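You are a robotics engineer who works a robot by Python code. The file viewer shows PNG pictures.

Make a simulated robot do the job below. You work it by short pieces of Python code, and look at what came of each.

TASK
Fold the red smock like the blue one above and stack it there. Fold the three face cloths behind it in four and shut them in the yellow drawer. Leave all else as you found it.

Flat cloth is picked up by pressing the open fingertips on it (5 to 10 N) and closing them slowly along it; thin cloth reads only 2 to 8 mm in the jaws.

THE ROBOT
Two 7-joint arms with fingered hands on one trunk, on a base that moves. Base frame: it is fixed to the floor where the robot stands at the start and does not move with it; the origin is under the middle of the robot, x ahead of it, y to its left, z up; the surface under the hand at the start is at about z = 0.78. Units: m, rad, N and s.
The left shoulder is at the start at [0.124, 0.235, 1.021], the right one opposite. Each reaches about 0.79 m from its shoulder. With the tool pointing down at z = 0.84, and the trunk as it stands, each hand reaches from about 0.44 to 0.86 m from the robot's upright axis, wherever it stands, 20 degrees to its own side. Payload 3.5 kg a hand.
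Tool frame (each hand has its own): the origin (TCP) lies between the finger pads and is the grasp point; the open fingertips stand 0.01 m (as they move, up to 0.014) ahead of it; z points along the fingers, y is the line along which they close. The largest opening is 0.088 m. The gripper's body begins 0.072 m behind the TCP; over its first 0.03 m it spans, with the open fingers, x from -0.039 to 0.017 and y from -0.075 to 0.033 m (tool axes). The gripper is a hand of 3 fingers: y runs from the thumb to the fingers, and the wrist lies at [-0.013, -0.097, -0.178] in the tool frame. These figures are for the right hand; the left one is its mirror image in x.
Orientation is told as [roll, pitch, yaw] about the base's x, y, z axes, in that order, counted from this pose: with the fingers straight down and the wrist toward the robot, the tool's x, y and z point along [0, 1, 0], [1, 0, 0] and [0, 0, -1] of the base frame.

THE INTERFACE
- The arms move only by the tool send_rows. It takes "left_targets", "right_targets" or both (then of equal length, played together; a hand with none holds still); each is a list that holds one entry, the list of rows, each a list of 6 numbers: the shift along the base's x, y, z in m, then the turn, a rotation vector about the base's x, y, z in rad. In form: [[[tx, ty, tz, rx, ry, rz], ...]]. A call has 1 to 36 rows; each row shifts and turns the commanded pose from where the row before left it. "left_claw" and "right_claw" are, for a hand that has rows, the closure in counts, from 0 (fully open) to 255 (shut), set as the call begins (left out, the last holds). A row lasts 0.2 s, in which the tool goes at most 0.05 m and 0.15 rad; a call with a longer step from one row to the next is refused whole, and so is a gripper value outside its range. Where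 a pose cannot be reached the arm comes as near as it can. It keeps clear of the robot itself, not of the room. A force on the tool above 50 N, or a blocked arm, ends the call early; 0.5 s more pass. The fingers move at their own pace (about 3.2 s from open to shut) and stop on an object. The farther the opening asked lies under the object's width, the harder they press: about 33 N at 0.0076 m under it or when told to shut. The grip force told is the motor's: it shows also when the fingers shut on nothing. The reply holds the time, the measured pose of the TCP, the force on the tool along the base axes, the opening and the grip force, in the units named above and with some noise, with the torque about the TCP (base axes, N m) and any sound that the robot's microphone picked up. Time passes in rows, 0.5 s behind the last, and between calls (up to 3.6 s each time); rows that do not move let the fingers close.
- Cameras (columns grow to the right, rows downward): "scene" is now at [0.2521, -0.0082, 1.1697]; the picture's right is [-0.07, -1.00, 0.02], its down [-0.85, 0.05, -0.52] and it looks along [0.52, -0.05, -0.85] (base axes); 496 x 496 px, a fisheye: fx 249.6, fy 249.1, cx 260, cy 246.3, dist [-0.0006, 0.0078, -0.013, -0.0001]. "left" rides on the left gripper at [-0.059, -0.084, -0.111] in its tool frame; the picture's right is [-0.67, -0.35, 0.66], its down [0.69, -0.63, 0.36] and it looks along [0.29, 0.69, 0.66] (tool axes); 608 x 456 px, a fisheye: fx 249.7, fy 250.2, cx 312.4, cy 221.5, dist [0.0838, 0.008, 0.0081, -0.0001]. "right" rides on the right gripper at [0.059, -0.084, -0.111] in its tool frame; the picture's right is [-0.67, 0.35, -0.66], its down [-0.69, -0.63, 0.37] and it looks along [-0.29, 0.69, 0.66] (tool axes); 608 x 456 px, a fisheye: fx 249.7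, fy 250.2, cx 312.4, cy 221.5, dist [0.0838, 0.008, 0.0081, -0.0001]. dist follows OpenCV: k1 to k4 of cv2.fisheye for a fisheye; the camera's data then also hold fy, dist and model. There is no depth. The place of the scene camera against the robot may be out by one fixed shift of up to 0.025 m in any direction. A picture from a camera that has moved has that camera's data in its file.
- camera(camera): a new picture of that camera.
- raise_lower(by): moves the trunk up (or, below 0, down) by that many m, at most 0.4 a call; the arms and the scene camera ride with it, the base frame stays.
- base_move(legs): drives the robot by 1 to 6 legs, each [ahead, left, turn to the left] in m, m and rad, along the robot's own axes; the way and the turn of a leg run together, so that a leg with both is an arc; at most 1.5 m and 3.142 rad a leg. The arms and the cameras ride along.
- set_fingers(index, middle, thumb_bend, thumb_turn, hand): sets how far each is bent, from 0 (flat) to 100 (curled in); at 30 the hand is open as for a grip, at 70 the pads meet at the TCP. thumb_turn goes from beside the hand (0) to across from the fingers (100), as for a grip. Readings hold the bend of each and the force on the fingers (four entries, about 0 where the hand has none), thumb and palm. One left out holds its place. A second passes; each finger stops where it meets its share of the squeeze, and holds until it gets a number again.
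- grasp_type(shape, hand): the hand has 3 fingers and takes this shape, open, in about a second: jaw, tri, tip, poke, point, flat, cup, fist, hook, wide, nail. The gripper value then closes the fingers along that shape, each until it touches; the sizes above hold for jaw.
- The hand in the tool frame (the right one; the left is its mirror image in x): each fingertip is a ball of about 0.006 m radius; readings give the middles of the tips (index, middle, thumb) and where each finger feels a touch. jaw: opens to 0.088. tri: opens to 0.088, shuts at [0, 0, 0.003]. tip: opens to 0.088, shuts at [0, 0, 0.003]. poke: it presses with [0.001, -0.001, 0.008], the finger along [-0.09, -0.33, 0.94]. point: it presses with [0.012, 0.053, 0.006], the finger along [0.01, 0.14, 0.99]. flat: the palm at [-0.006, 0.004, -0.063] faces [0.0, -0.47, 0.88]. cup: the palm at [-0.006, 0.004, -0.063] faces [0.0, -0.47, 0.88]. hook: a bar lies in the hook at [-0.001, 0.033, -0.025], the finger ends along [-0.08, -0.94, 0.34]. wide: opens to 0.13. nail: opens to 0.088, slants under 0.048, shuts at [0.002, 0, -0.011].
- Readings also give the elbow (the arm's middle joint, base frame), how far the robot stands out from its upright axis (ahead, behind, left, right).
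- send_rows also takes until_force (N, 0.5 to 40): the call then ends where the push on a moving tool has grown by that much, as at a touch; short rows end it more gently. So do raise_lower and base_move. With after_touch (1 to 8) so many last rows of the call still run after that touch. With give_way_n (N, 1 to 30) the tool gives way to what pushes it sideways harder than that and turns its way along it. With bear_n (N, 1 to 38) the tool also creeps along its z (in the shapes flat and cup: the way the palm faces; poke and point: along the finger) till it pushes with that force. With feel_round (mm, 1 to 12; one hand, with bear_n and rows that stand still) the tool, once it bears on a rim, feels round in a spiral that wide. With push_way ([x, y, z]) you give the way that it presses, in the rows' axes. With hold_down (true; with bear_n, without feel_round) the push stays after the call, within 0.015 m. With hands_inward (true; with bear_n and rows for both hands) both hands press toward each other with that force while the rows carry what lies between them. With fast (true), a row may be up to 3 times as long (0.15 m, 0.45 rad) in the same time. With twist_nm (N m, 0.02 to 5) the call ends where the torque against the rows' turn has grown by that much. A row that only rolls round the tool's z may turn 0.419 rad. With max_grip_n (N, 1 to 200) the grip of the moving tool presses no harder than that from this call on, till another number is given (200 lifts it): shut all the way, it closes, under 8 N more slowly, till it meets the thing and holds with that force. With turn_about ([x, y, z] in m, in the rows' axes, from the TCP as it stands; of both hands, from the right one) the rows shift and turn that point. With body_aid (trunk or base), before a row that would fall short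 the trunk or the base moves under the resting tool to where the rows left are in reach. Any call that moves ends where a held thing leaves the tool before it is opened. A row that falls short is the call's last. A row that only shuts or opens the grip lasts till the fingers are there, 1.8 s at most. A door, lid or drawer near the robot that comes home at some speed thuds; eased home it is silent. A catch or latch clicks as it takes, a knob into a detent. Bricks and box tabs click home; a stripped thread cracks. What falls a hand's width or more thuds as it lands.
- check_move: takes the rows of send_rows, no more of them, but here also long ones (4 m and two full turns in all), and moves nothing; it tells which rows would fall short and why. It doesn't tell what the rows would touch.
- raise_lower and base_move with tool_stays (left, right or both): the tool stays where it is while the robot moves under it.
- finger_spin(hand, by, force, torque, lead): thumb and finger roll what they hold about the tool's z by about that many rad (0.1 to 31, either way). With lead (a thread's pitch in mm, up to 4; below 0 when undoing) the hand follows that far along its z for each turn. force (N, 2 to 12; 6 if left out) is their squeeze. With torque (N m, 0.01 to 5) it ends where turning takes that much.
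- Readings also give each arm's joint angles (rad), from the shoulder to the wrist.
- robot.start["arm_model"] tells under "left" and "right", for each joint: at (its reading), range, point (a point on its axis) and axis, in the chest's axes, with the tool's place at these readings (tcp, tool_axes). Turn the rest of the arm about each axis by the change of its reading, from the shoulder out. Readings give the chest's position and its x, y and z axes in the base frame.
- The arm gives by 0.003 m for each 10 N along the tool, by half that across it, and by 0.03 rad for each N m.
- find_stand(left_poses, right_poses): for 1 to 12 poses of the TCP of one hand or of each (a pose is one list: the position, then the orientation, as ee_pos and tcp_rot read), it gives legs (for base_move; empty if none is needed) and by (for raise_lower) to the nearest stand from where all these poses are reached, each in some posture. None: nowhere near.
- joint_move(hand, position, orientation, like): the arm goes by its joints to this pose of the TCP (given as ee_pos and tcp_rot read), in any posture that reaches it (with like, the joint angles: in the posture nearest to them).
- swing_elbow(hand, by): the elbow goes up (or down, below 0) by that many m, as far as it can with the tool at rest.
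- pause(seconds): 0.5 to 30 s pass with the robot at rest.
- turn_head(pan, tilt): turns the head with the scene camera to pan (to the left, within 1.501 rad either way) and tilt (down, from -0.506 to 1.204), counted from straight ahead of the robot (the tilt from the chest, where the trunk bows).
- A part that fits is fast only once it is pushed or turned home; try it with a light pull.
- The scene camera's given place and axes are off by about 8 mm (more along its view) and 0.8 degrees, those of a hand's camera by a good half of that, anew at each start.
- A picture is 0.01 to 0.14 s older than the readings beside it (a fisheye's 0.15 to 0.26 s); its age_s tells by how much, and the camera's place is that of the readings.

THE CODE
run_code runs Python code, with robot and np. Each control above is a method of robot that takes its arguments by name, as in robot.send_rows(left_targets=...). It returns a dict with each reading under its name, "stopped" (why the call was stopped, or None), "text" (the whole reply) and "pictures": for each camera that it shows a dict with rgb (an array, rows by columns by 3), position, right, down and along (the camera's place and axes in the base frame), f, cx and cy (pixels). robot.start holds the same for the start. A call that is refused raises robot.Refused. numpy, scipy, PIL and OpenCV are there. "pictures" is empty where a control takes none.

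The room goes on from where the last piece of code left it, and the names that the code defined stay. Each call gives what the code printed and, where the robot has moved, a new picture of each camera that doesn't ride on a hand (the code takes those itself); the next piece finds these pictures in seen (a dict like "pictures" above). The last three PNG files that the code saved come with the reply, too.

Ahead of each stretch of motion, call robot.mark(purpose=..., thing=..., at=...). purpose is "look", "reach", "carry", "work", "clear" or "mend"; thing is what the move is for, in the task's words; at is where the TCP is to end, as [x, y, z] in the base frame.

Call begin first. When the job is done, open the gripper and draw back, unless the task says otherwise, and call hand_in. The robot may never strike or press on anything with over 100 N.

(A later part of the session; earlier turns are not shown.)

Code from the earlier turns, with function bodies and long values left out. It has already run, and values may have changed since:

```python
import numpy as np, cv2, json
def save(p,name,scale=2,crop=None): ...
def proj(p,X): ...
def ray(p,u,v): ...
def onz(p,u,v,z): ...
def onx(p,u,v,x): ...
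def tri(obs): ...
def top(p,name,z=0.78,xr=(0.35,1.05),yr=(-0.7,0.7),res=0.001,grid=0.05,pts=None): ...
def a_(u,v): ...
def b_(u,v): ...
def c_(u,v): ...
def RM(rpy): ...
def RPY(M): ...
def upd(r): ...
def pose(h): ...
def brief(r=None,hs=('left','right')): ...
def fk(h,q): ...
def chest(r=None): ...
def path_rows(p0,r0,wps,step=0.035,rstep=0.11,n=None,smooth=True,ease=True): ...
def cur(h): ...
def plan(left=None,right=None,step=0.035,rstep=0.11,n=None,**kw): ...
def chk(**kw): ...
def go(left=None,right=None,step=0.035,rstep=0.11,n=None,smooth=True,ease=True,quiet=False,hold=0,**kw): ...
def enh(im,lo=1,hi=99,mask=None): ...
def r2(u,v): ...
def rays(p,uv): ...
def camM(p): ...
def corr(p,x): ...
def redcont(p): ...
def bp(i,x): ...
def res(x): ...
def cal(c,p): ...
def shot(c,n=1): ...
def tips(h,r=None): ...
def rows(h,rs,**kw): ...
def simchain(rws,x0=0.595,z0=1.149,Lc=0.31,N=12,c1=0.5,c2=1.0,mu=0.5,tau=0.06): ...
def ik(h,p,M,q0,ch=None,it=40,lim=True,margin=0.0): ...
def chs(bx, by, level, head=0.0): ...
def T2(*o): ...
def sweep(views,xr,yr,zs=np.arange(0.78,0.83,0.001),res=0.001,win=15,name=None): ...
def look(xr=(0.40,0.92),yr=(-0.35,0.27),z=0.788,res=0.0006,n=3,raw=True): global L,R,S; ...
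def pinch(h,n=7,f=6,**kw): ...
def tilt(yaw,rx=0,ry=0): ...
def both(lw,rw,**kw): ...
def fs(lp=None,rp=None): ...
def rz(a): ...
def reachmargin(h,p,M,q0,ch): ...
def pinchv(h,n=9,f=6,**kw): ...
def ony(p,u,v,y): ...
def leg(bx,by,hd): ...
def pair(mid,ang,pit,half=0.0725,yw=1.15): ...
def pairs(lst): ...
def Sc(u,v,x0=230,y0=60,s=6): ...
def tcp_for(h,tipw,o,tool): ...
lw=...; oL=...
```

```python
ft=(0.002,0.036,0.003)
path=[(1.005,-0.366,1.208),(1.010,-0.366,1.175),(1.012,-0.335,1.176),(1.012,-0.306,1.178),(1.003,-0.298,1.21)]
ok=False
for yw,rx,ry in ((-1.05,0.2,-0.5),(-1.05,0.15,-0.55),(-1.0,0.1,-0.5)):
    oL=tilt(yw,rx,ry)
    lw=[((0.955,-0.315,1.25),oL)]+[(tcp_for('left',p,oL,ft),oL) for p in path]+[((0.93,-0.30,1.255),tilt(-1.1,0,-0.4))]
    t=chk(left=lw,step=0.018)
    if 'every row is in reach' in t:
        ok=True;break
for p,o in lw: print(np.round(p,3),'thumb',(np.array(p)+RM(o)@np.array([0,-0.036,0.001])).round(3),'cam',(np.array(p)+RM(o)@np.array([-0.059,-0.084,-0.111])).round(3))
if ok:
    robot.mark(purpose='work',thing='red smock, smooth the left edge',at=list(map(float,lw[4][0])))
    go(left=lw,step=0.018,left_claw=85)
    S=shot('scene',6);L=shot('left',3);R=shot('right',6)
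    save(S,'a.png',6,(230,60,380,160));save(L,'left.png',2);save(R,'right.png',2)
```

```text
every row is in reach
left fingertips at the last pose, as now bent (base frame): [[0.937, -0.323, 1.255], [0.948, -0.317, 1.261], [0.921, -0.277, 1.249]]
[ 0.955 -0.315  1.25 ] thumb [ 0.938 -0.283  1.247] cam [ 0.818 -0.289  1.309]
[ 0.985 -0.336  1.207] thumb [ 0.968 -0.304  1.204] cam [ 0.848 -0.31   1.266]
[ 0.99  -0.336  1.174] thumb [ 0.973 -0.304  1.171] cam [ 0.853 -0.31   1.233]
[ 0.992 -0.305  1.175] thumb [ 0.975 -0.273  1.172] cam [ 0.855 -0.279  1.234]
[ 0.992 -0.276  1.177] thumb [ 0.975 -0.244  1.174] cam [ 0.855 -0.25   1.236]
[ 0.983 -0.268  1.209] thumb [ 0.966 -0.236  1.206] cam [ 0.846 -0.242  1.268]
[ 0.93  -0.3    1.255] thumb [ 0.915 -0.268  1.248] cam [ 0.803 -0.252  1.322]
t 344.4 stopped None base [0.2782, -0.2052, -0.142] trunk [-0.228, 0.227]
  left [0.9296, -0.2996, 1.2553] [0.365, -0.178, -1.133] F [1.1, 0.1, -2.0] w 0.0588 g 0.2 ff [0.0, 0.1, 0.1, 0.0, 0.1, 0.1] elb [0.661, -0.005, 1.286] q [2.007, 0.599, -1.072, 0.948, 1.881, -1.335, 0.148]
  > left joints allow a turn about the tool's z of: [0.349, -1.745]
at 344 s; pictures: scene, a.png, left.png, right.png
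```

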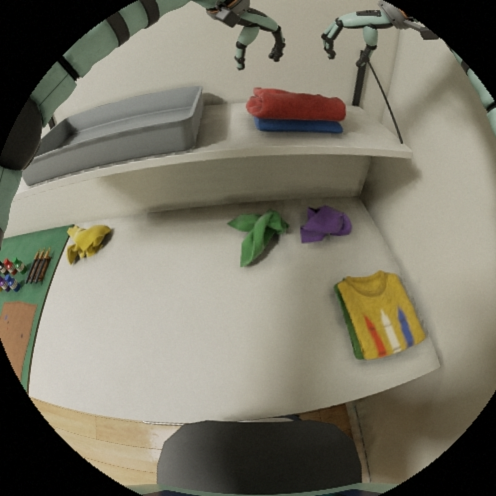

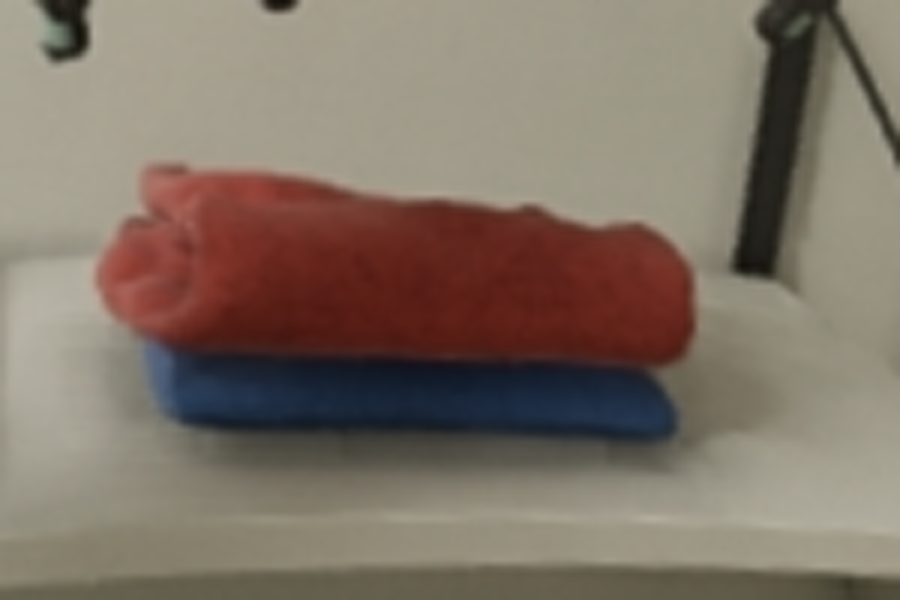

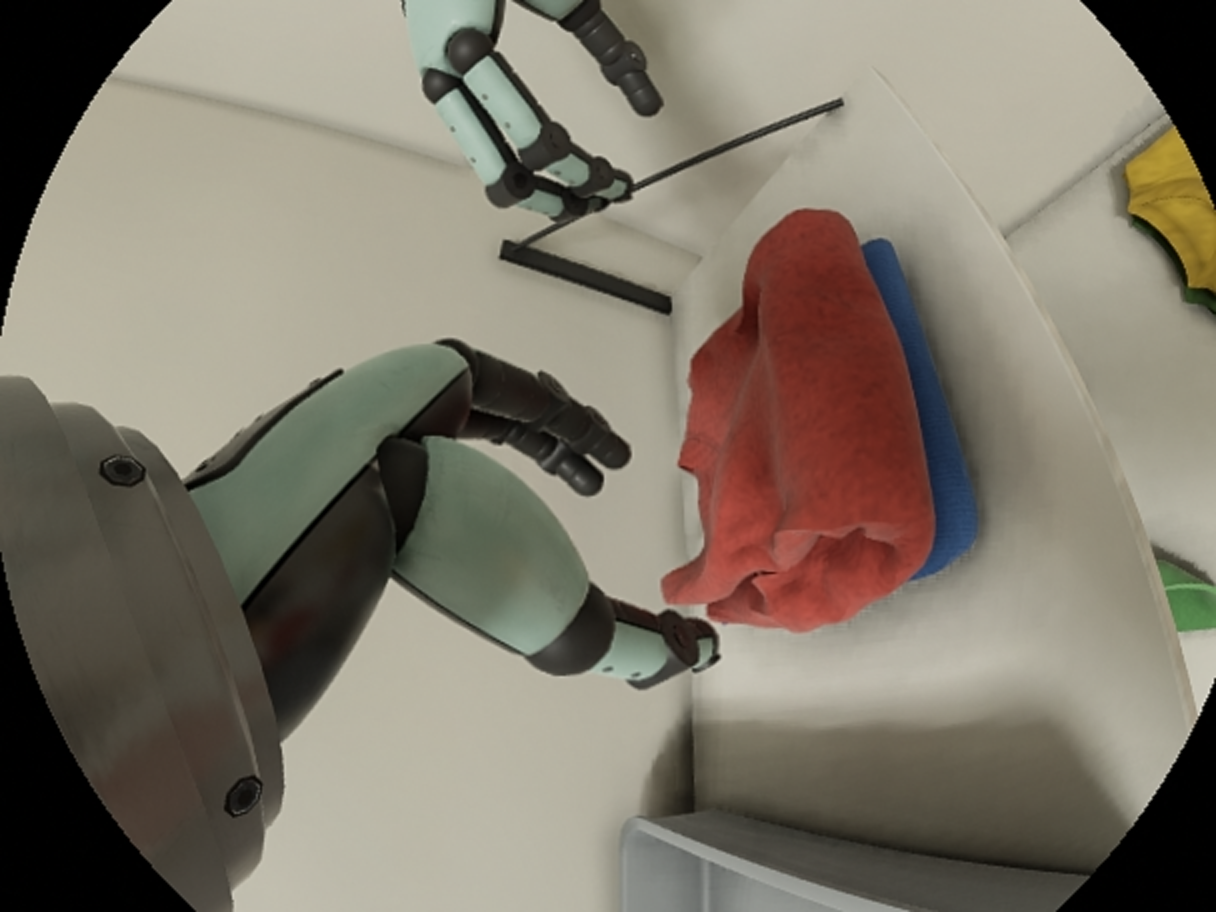

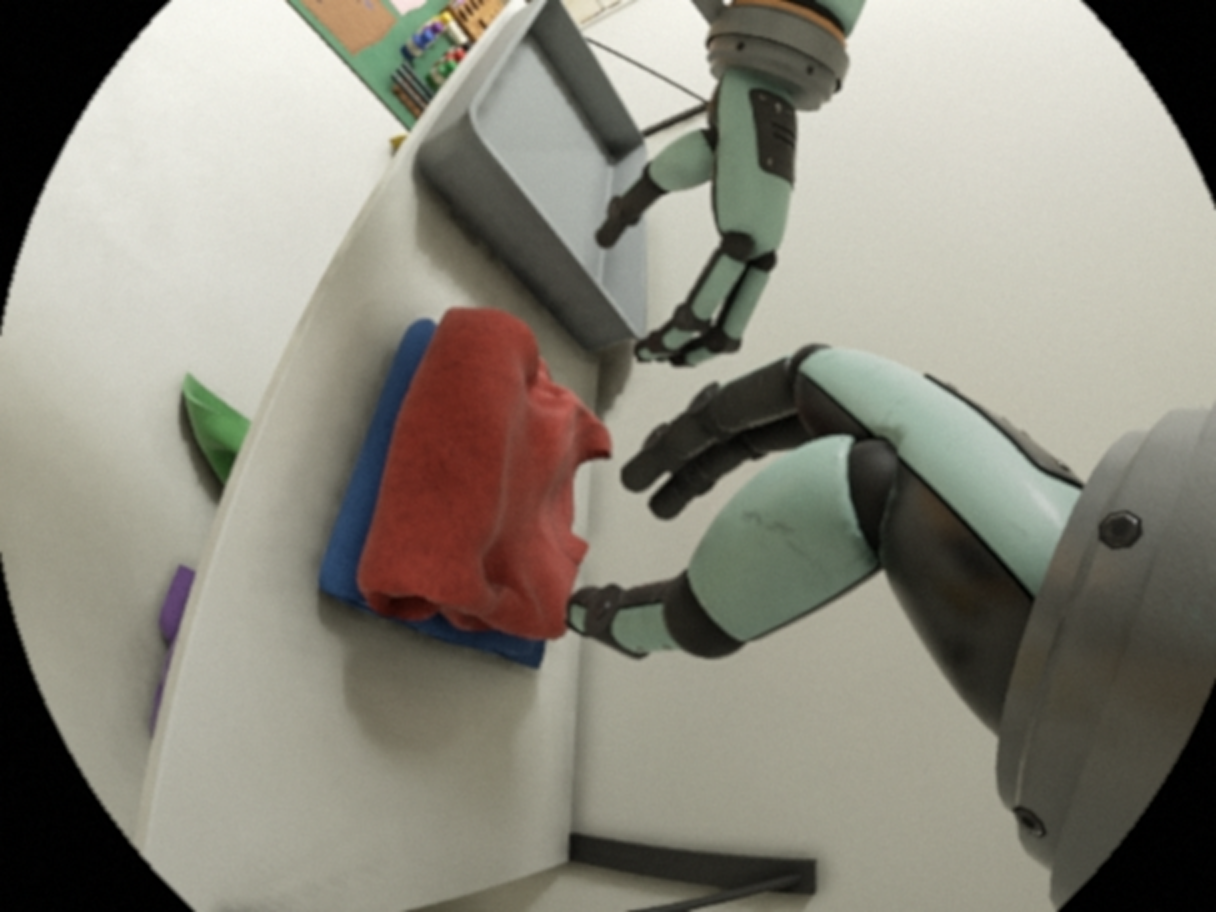

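```python
oL=tuple(RPY(rz(-0.055)@RM(tilt(-1.15,0.1,-0.3))));oR=tuple(RPY(rz(-0.055)@RM(tilt(1.15,-0.1,-0.3))))
lw=[((0.925,-0.326,1.215),oL),((0.925,-0.328,1.156),None)]
rw=[((0.918,-0.446,1.215),oR),((0.918,-0.444,1.156),None)]
t=chk(left=lw,right=rw,step=0.02)
if 'every row is in reach' in t:
    robot.mark(purpose='work',thing='red smock, press the fold',at=[0.925,-0.328,1.156])
    go(left=lw,right=rw,step=0.018,hold=3,left_claw=150)
    robot.mark(purpose='clear',thing='red smock',at=[0.90,-0.285,1.275])
    go(left=[((0.925,-0.326,1.215),None),((0.90,-0.285,1.275),None)],right=[((0.918,-0.446,1.215),None),((0.89,-0.445,1.275),None)],step=0.025)
    S=shot('scene',6);L=shot('left',3);R=shot('right',6)
    save(S,'a.png',6,(230,60,380,160));save(L,'left.png',2);save(R,'right.png',2)
```

```text
every row is in reach
left fingertips at the last pose, as now bent (base frame): [[0.934, -0.362, 1.152], [0.947, -0.357, 1.158], [0.913, -0.294, 1.153]]
right fingertips at the last pose, as now bent (base frame): [[0.926, -0.421, 1.152], [0.937, -0.427, 1.156], [0.908, -0.466, 1.152]]
t 347.1 stopped None base [0.2782, -0.2052, -0.142] trunk [-0.228, 0.227]
  left [0.922, -0.3277, 1.1647] [0.314, -0.054, -1.204] F [1.5, -0.8, 17.7] w 0.0352 g 0.1 ff [0.0, 0.0, 0.1, 0.0, 0.0, 0.1] elb [0.671, -0.033, 1.244] q [1.897, 0.475, -1.08, 0.892, 1.873, -1.337, 0.072]
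  right [0.9147, -0.4424, 1.1639] [-0.321, -0.049, 1.098] F [5.3, -2.4, 18.5] w 0.0356 g 0.0 ff [0.1, 0.0, 0.1, 0.1, 0.0, 0.1] elb [0.584, -0.584, 1.198] q [1.63, 0.749, -0.679, 0.997, 2.0, -1.637, -0.284]
  > left_mean force: [1.74, -0.65, 15.96]
  > right_mean force: [5.05, -2.59, 17.1]
  > left joints allow a turn about the tool's z of: [0.349, -1.745]
  > right joints allow a turn about the tool's z of: [2.269, -0.349]
t 349.0 stopped None base [0.2782, -0.2052, -0.142] trunk [-0.228, 0.227]
  left [0.9037, -0.2858, 1.2674] [0.312, -0.035, -1.206] F [-0.1, -1.5, -2.3] w 0.0372 g 0.0 ff [0.0, 0.1, 0.0, 0.0, 0.1, 0.0] elb [0.653, -0.018, 1.301] q [2.073, 0.569, -1.047, 0.836, 2.084, -1.587, 0.099]
  right [0.8938, -0.4464, 1.2675] [-0.318, -0.031, 1.098] F [0.9, -0.9, 0.1] w 0.0356 g 0.1 ff [0.1, 0.0, 0.0, 0.0, 0.1, 0.0] elb [0.579, -0.56, 1.267] q [1.881, 0.742, -0.67, 0.81, 2.142, -1.89, -0.188]
  > left joints allow a turn about the tool's z of: [0.175, -1.745]
  > right joints allow a turn about the tool's z of: [2.618, -0.175]
at 349 s; pictures: scene, a.png, left.png, right.png
```

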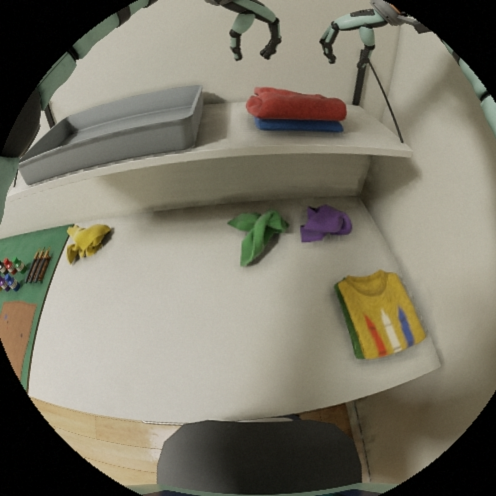

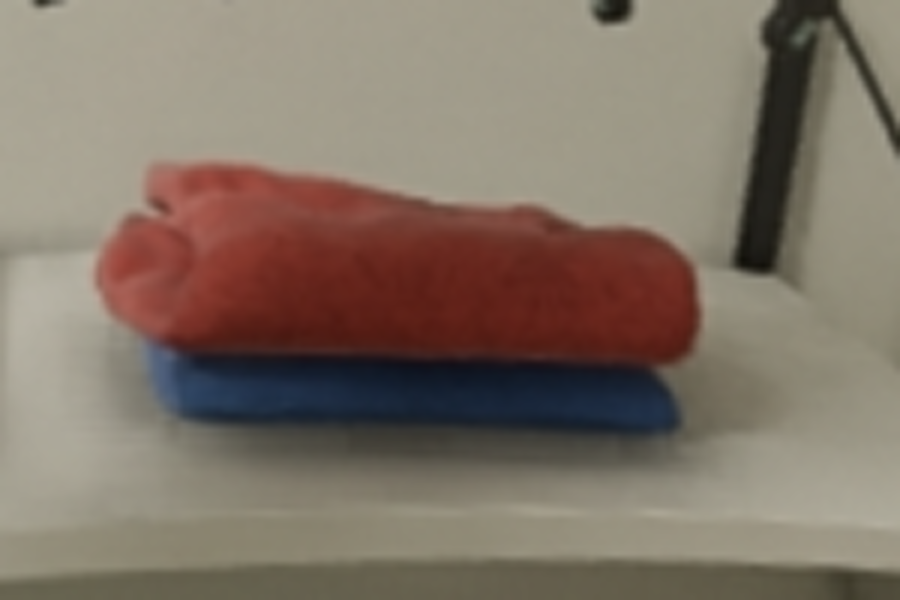

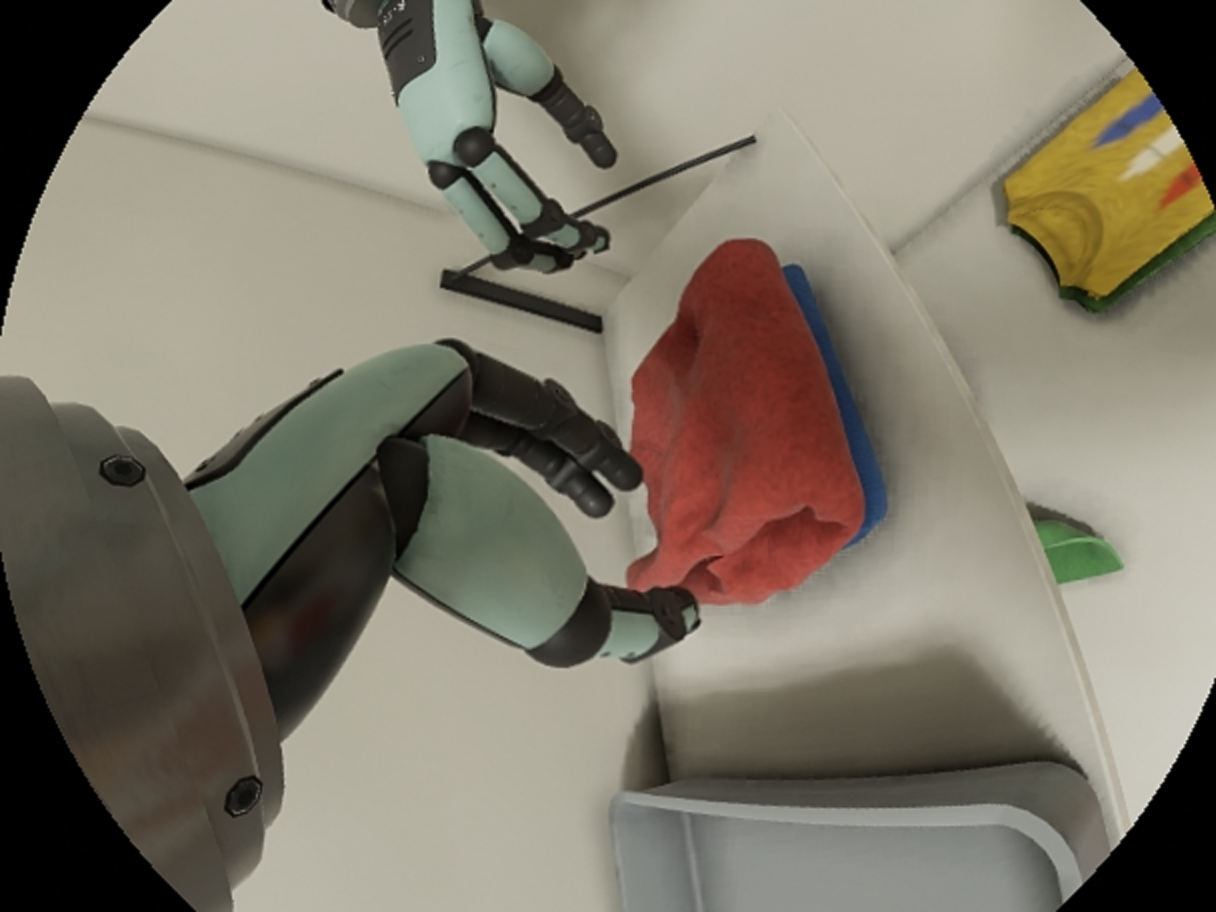

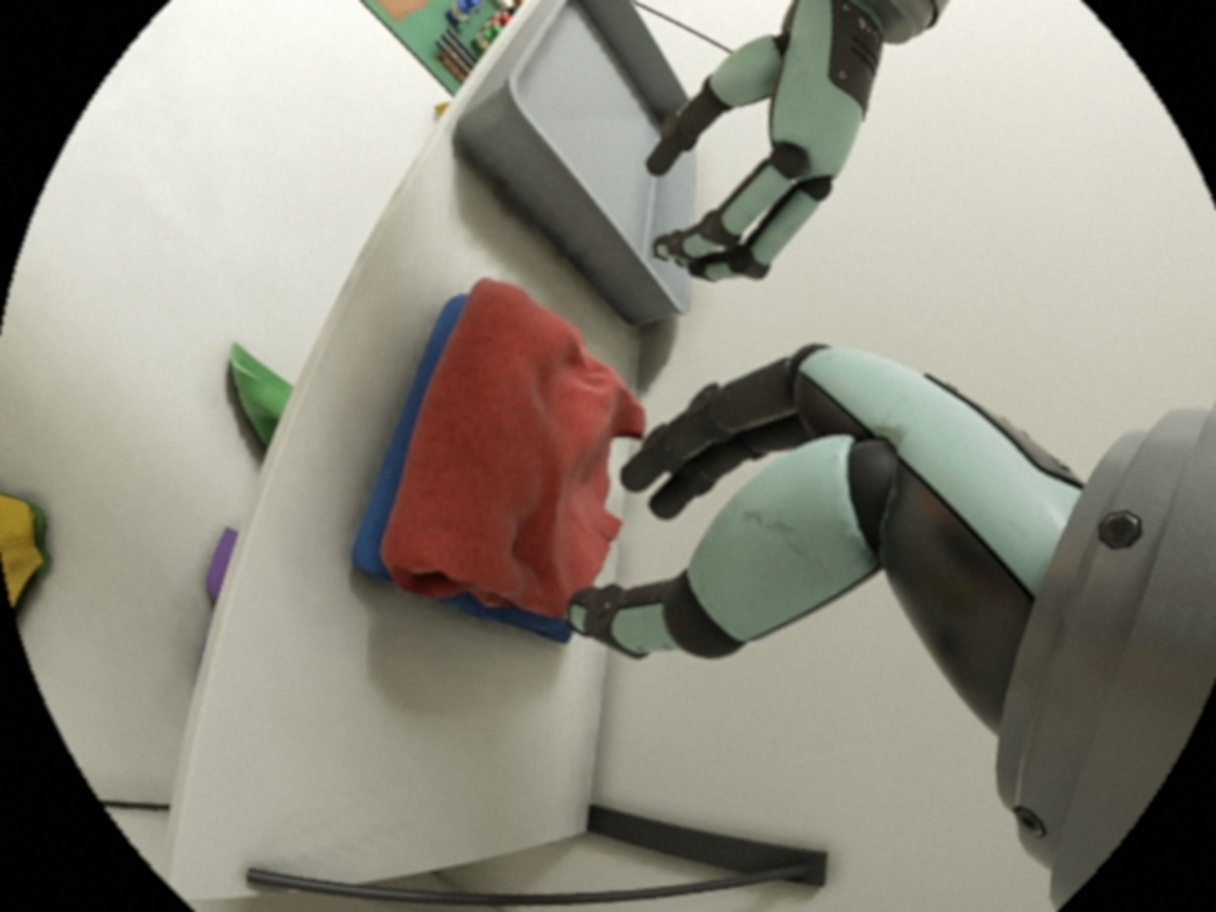

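```python
S=shot('scene',10)
SM=S
top(S,'a.png',z=0.79,xr=(0.78,1.12),yr=(-0.68,-0.18),res=0.0004,grid=0.05)
save(S,'right.png',8,(220,195,360,275))
save(S,'left.png',10,(55,212,125,275))
```

```text
at 349 s; pictures: a.png, right.png, left.png
```

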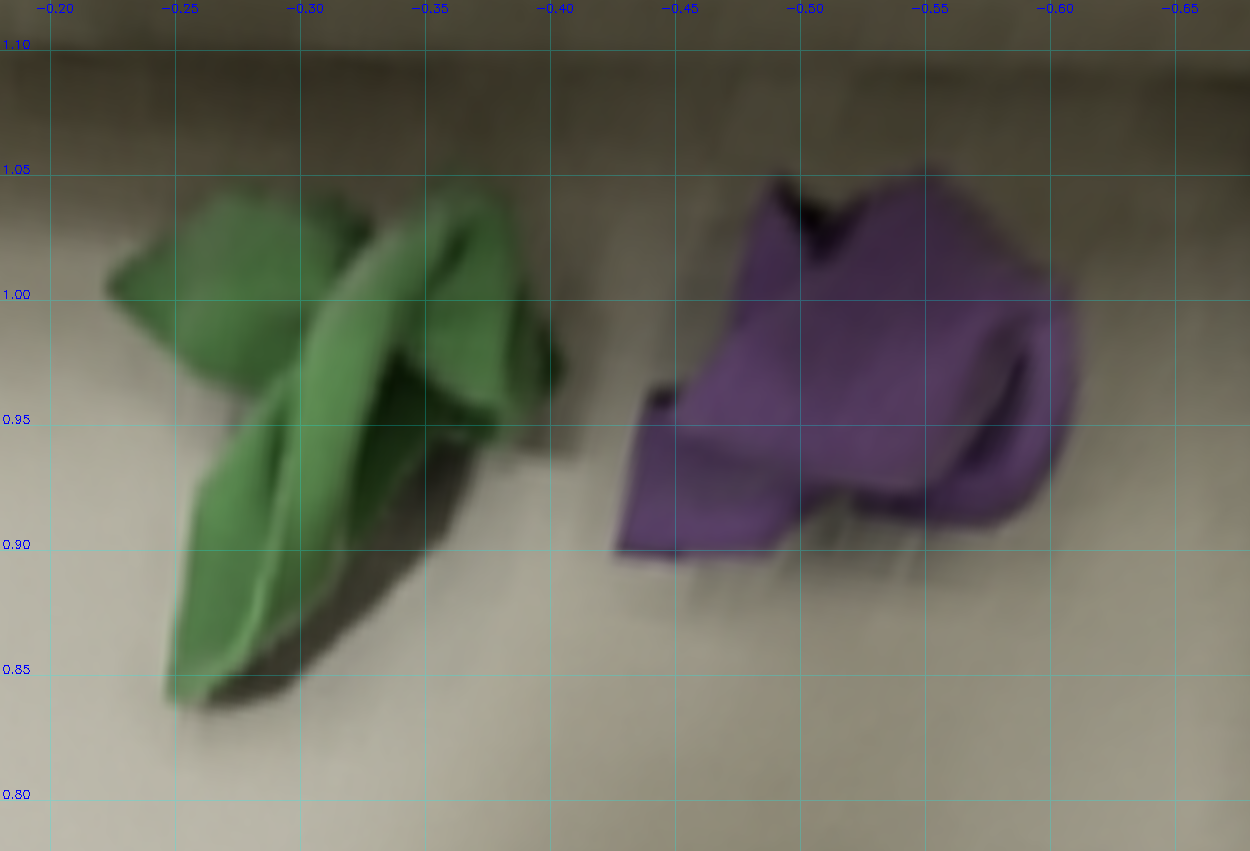

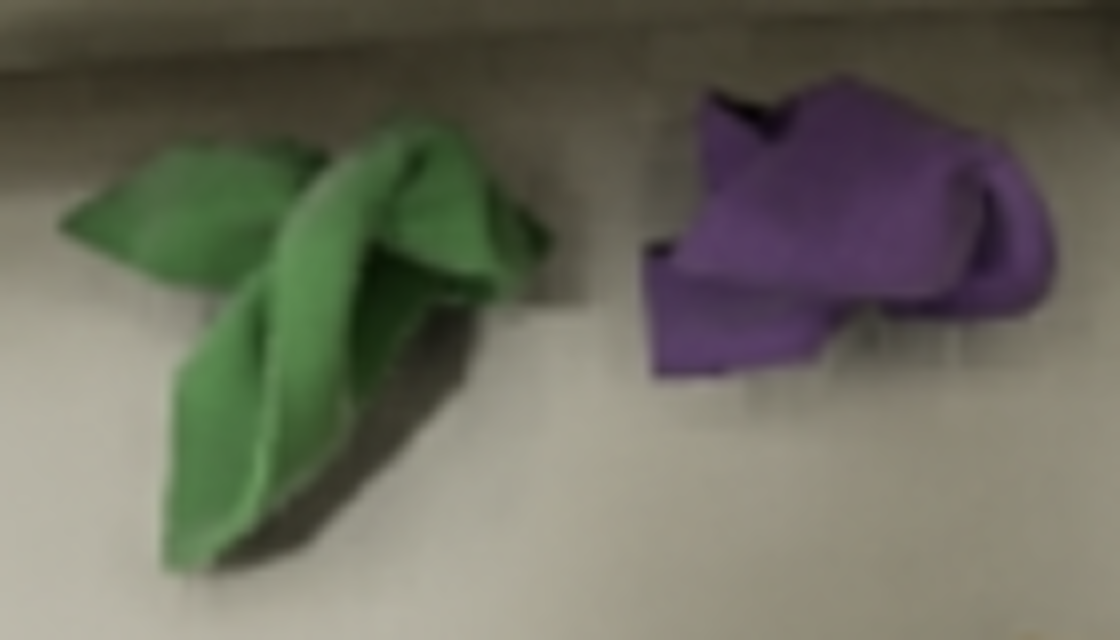

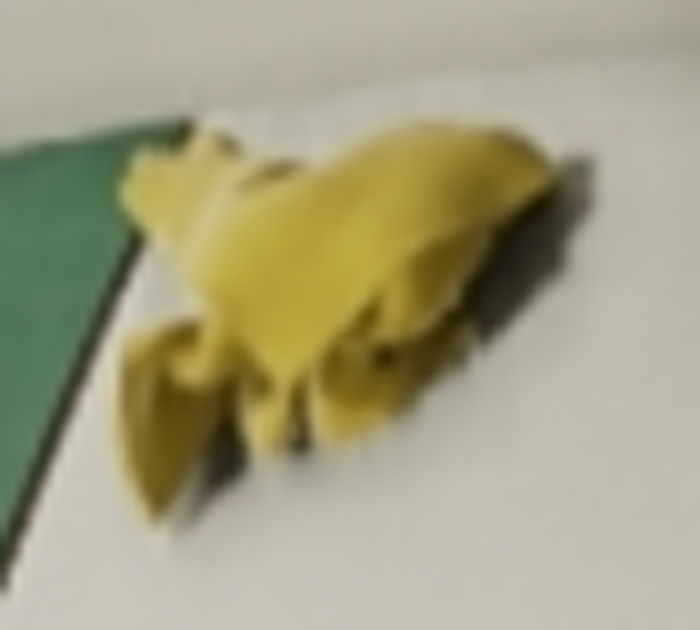

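```python
lg=leg(0.20,-0.065,0.0);print(lg)
robot.mark(purpose='reach',thing='purple face cloth',at=[0.76,-0.36,0.89])
r=upd(robot.base_move(legs=[lg]));brief(r)
lw=[((0.745,0.0,1.24),tilt(-0.85,0,-0.15)),((0.72,0.06,1.10),tilt(-0.6,0,0)),((0.73,0.10,0.99),(0,0,-0.5))]
rw=[((0.745,-0.25,1.24),tilt(0.85,0,-0.15)),((0.72,-0.29,1.10),tilt(0.4,0,0)),((0.755,-0.33,0.99),(0,0,0.1))]
t=chk(left=lw,right=rw)
if 'every row is in reach' in t:
    go(left=lw,right=rw,step=0.04)
    r=upd(robot.raise_lower(by=-0.10));brief(r)
    S=shot('scene',6);L=shot('left',3);R=shot('right',6)
    save(S,'a.png',2);save(L,'left.png',2);save(R,'right.png',2)
```

```text
[-0.08802275375226717, 0.13441213805713373, 0.142]
t 351.0 stopped None base [0.199, -0.0732, -0.004] trunk [-0.227, 0.227]
  left [0.8312, -0.0619, 1.2667] [0.311, -0.033, -1.068] F [0.4, -0.9, -0.9] w 0.0372 g 0.0 ff [0.0, 0.1, 0.0, 0.0, 0.0, 0.1] elb [0.547, 0.169, 1.3] q [2.072, 0.571, -1.047, 0.84, 2.086, -1.588, 0.099]
  right [0.8443, -0.2225, 1.2672] [-0.318, -0.03, 1.236] F [0.2, 0.5, 0.8] w 0.0356 g 0.1 ff [0.0, 0.0, 0.0, 0.0, 0.0, 0.0] elb [0.548, -0.379, 1.267] q [1.881, 0.742, -0.672, 0.81, 2.142, -1.888, -0.19]
every row is in reach
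left fingertips at the last pose, as now bent (base frame): [[0.749, 0.084, 0.987], [0.755, 0.096, 0.987], [0.708, 0.112, 0.988]]
right fingertips at the last pose, as now bent (base frame): [[0.778, -0.323, 0.986], [0.78, -0.337, 0.987], [0.73, -0.333, 0.987]]
t 354.7 stopped None base [0.1991, -0.0734, -0.004] trunk [-0.227, 0.227]
  left [0.7302, 0.0995, 0.9899] [0.002, -0.003, -0.504] F [0.4, 0.1, -1.1] w 0.0372 g 0.1 ff [0.1, 0.0, 0.1, 0.1, 0.1, 0.1] elb [0.476, 0.388, 1.188] q [1.454, 1.257, -1.223, 1.97, 1.56, -1.121, 0.97]
  right [0.7559, -0.331, 0.9896] [-0.002, 0.003, 0.101] F [0.7, -0.7, 1.4] w 0.0356 g 0.0 ff [0.0, 0.0, 0.0, 0.0, 0.0, 0.1] elb [0.45, -0.55, 1.149] q [1.185, 1.281, -0.901, 1.894, 1.504, -1.407, 1.236]
  > left joints allow a turn about the tool's z of: [1.745, -2.269]
  > right joints allow a turn about the tool's z of: [1.92, -2.094]
t 356.5 stopped None base [0.1991, -0.0734, -0.004] trunk [-0.127, 0.327]
  left [0.7287, 0.0998, 0.892] [0.004, -0.003, -0.501] F [-0.6, 0.9, -2.5] w 0.0372 g 0.1 ff [0.0, 0.1, 0.0, 0.1, 0.0, 0.1] elb [0.5, 0.405, 1.058] q [1.436, 1.354, -0.979, 2.152, 1.599, -1.299, 1.094]
  right [0.7538, -0.3308, 0.8923] [-0.003, -0.005, 0.101] F [2.8, 0.3, -1.0] w 0.0356 g 0.1 ff [0.0, 0.0, 0.0, 0.0, 0.1, 0.0] elb [0.466, -0.568, 1.046] q [1.237, 1.433, -0.78, 2.087, 1.555, -1.464, 1.34]
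at 356 s; pictures: scene, a.png, left.png, right.png
```

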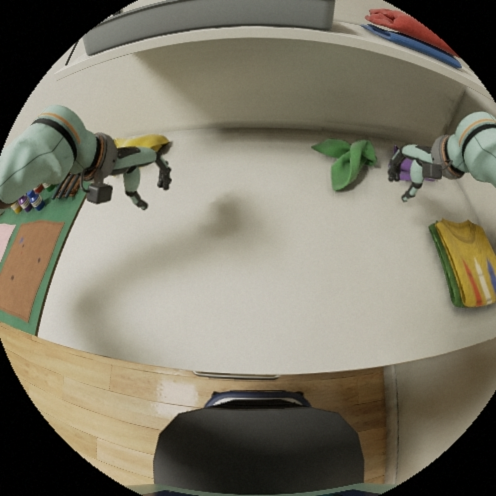

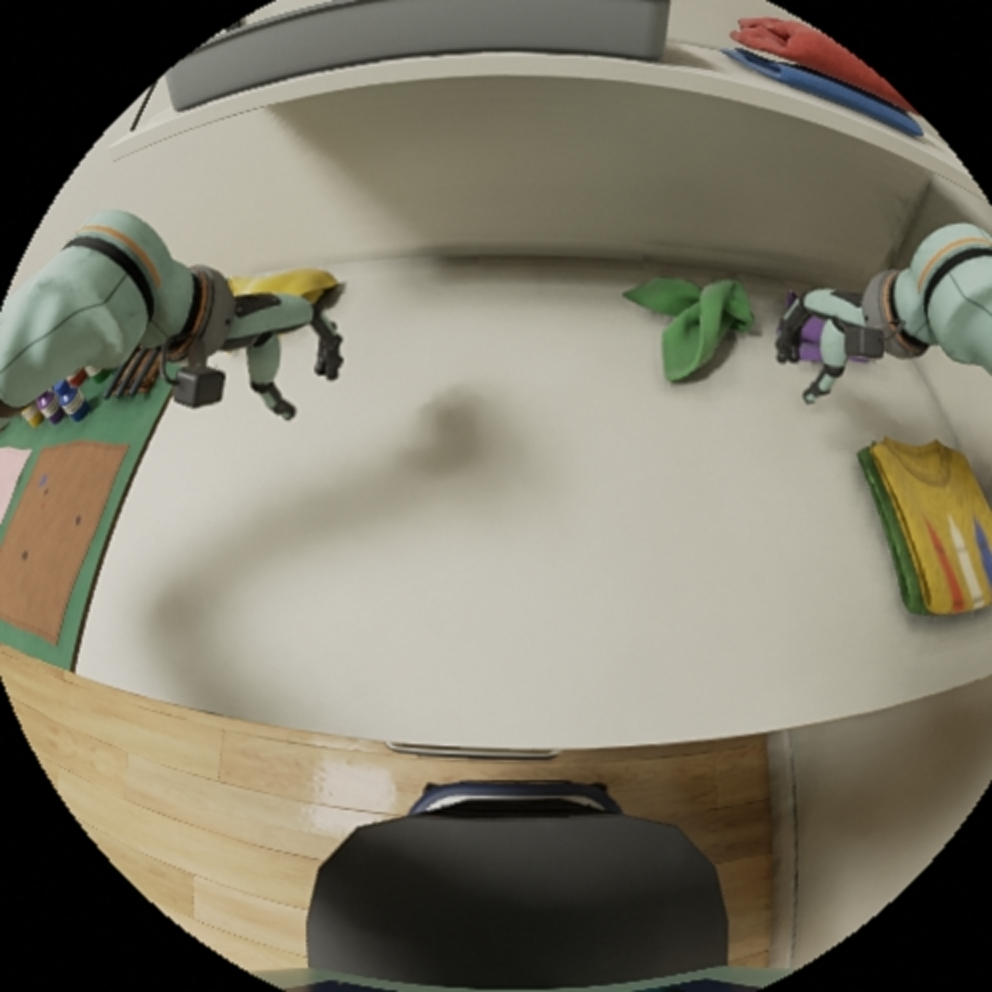

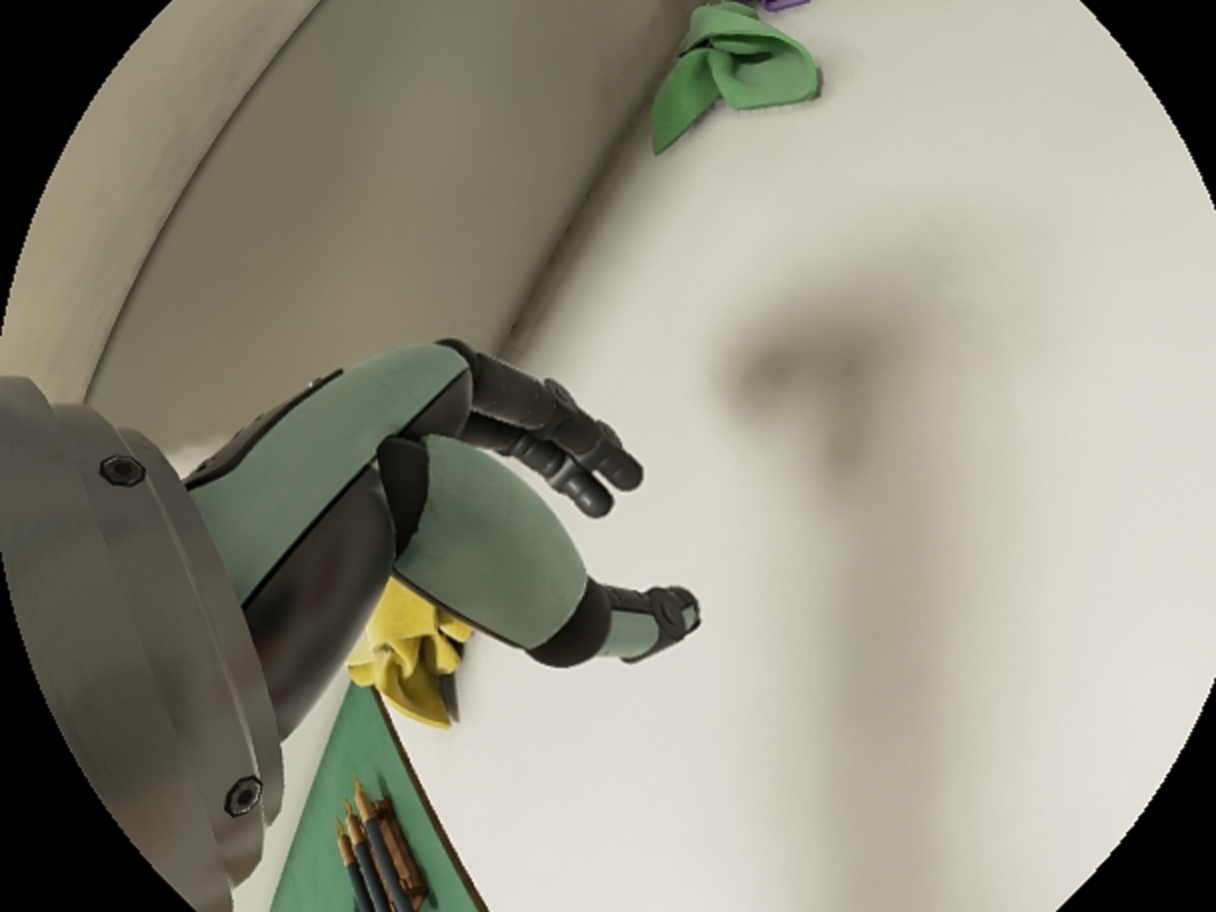

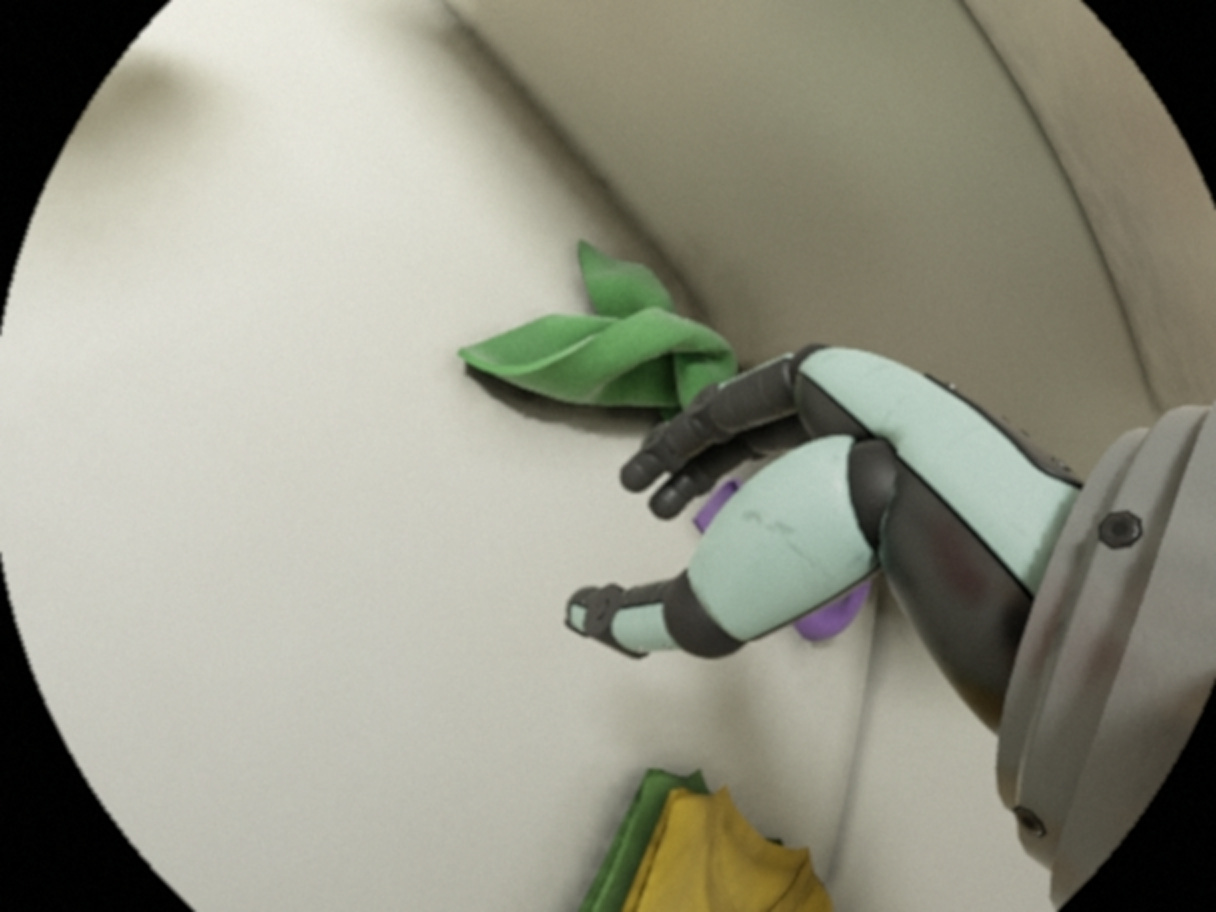

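```python
print('near tip',T2((R,460,353,2),(S,670,381,2),(L,815,95,2)))
print('far tip',T2((R,582,240,2),(S,623,294,2),(L,656,154,2)))
print('mid',T2((R,552,315,2),(S,662,335,2),(L,728,108,2)))
print('purple',T2((R,700,532,2),(S,800,360,2)))
save(R,'right.png',7,(220,110,380,220));save(L,'left.png',10,(315,0,420,85));save(S,'a.png',10,(305,130,385,200))
```

```text
near tip (array([ 0.836 , -0.249 ,  0.7944]), array([0.002 , 0.0032, 0.0026]))
far tip (array([ 1.0059, -0.2235,  0.7922]), array([0.0017, 0.001 , 0.0027]))
mid (array([ 0.924 , -0.2596,  0.7918]), array([0.0024, 0.0018, 0.0033]))
purple (array([ 0.8143, -0.3839,  0.8638]), array([0.0005, 0.0005]))
at 356 s; pictures: right.png, left.png, a.png
```

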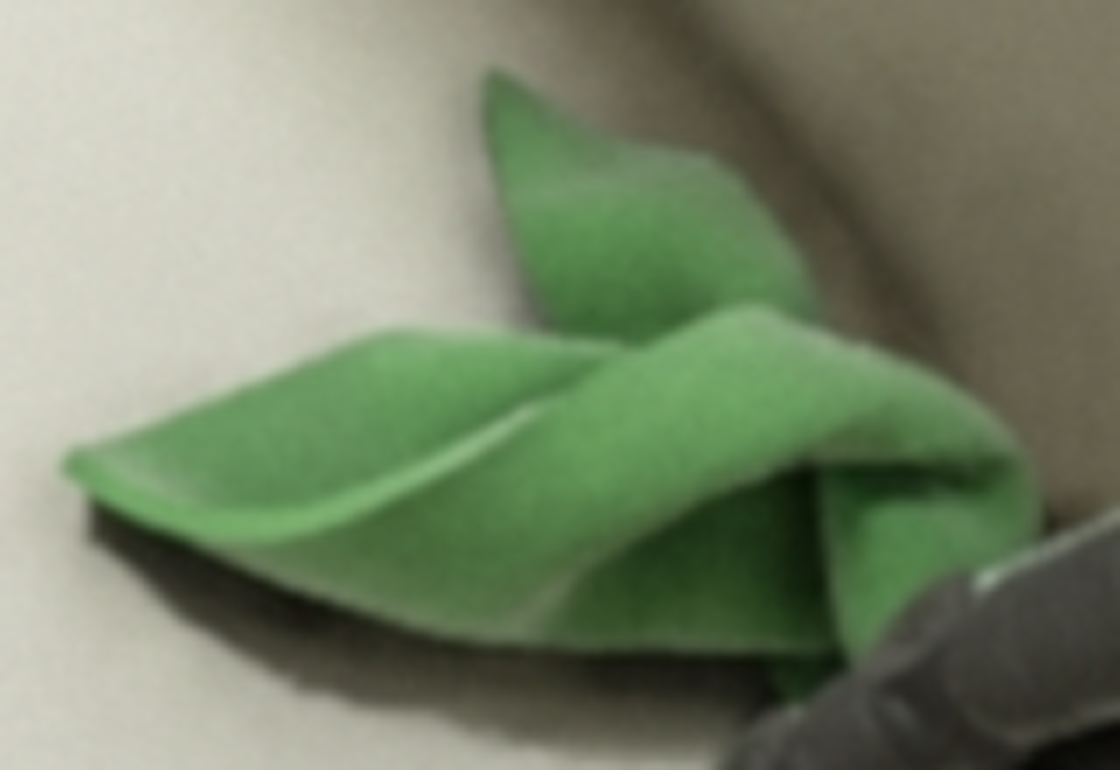

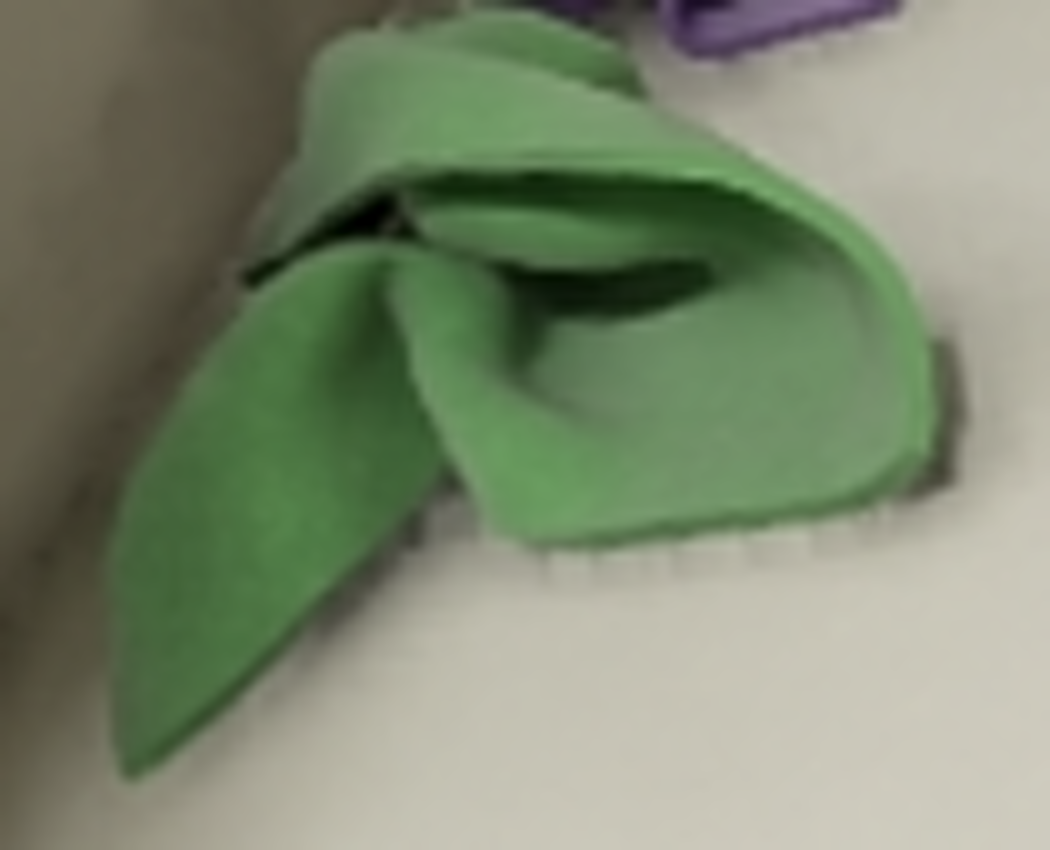

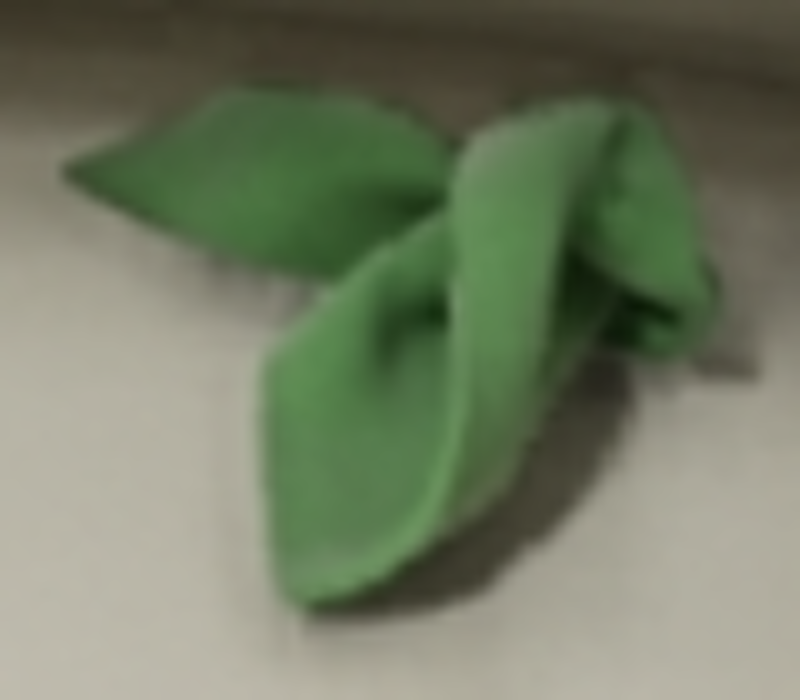

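```python
o=(0,0,-0.3)
w1=[((0.83,-0.265,0.845),o),((0.843,-0.254,0.815),None),((0.843,-0.254,0.7935),None)]
w2=[((0.825,-0.245,0.83),None),((0.75,-0.21,0.89),(0,0,-0.1)),((0.71,-0.185,1.0),(0,-0.1,0.1)),((0.70,-0.175,1.12),(0,-0.2,0.25))]
t=chk(right=w1+w2)
if 'every row is in reach' in t:
    robot.mark(purpose='reach',thing='green face cloth, corner',at=[0.843,-0.254,0.7935])
    go(right=w1,step=0.028,right_claw=155)
    pinch('right')
    robot.mark(purpose='carry',thing='green face cloth',at=[0.70,-0.175,1.12])
    go(right=w2,step=0.035)
    S=shot('scene',4);L=shot('left',2);R=shot('right',4)
    save(S,'a.png',2);save(L,'left.png',2);save(R,'right.png',2)
```

```text
every row is in reach
right fingertips at the last pose, as now bent (base frame): [[0.724, -0.164, 1.118], [0.727, -0.177, 1.119], [0.678, -0.18, 1.109]]
t 358.3 stopped None base [0.1991, -0.0734, -0.004] trunk [-0.127, 0.327]
  right [0.8442, -0.2534, 0.7936] [-0.002, 0.003, -0.302] F [3.2, -1.7, 5.9] w 0.0342 g 0.0 ff [0.0, 0.1, 0.0, 0.1, 0.0, 0.0] elb [0.566, -0.462, 0.974] q [1.365, 0.901, -1.033, 1.653, 1.25, -1.716, 1.862]
  > right joints allow a turn about the tool's z of: [0.873, -2.269]
t 362.7 stopped None base [0.1991, -0.0734, -0.004] trunk [-0.127, 0.327]
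  right [0.8446, -0.2525, 0.7926] [-0.002, 0.005, -0.3] F [2.4, 0.7, 6.4] w 0.0 g 32.9 ff [0.1, 0.1, 0.0, 0.1, 0.0, 0.1] elb [0.566, -0.461, 0.973] q [1.365, 0.897, -1.033, 1.648, 1.25, -1.712, 1.857]
  > left_mean force: [-0.55, 1.01, -1.31]
  > right_mean force: [2.57, 0.65, 5.38]
  > right joints allow a turn about the tool's z of: [0.873, -2.269]
t 366.3 stopped None base [0.1991, -0.0734, -0.004] trunk [-0.127, 0.328]
  right [0.6996, -0.1763, 1.117] [0.009, -0.202, 0.244] F [0.9, 0.2, -2.0] w 0.0 g 32.9 ff [0.0, 0.1, 0.0, 0.0, 0.0, 0.0] elb [0.547, -0.477, 1.143] q [1.929, 1.136, -0.745, 2.077, 2.033, -2.051, 1.792]
  > right joints allow a turn about the tool's z of: [1.396, -1.745]
at 367 s; pictures: scene, a.png, left.png, right.png
```

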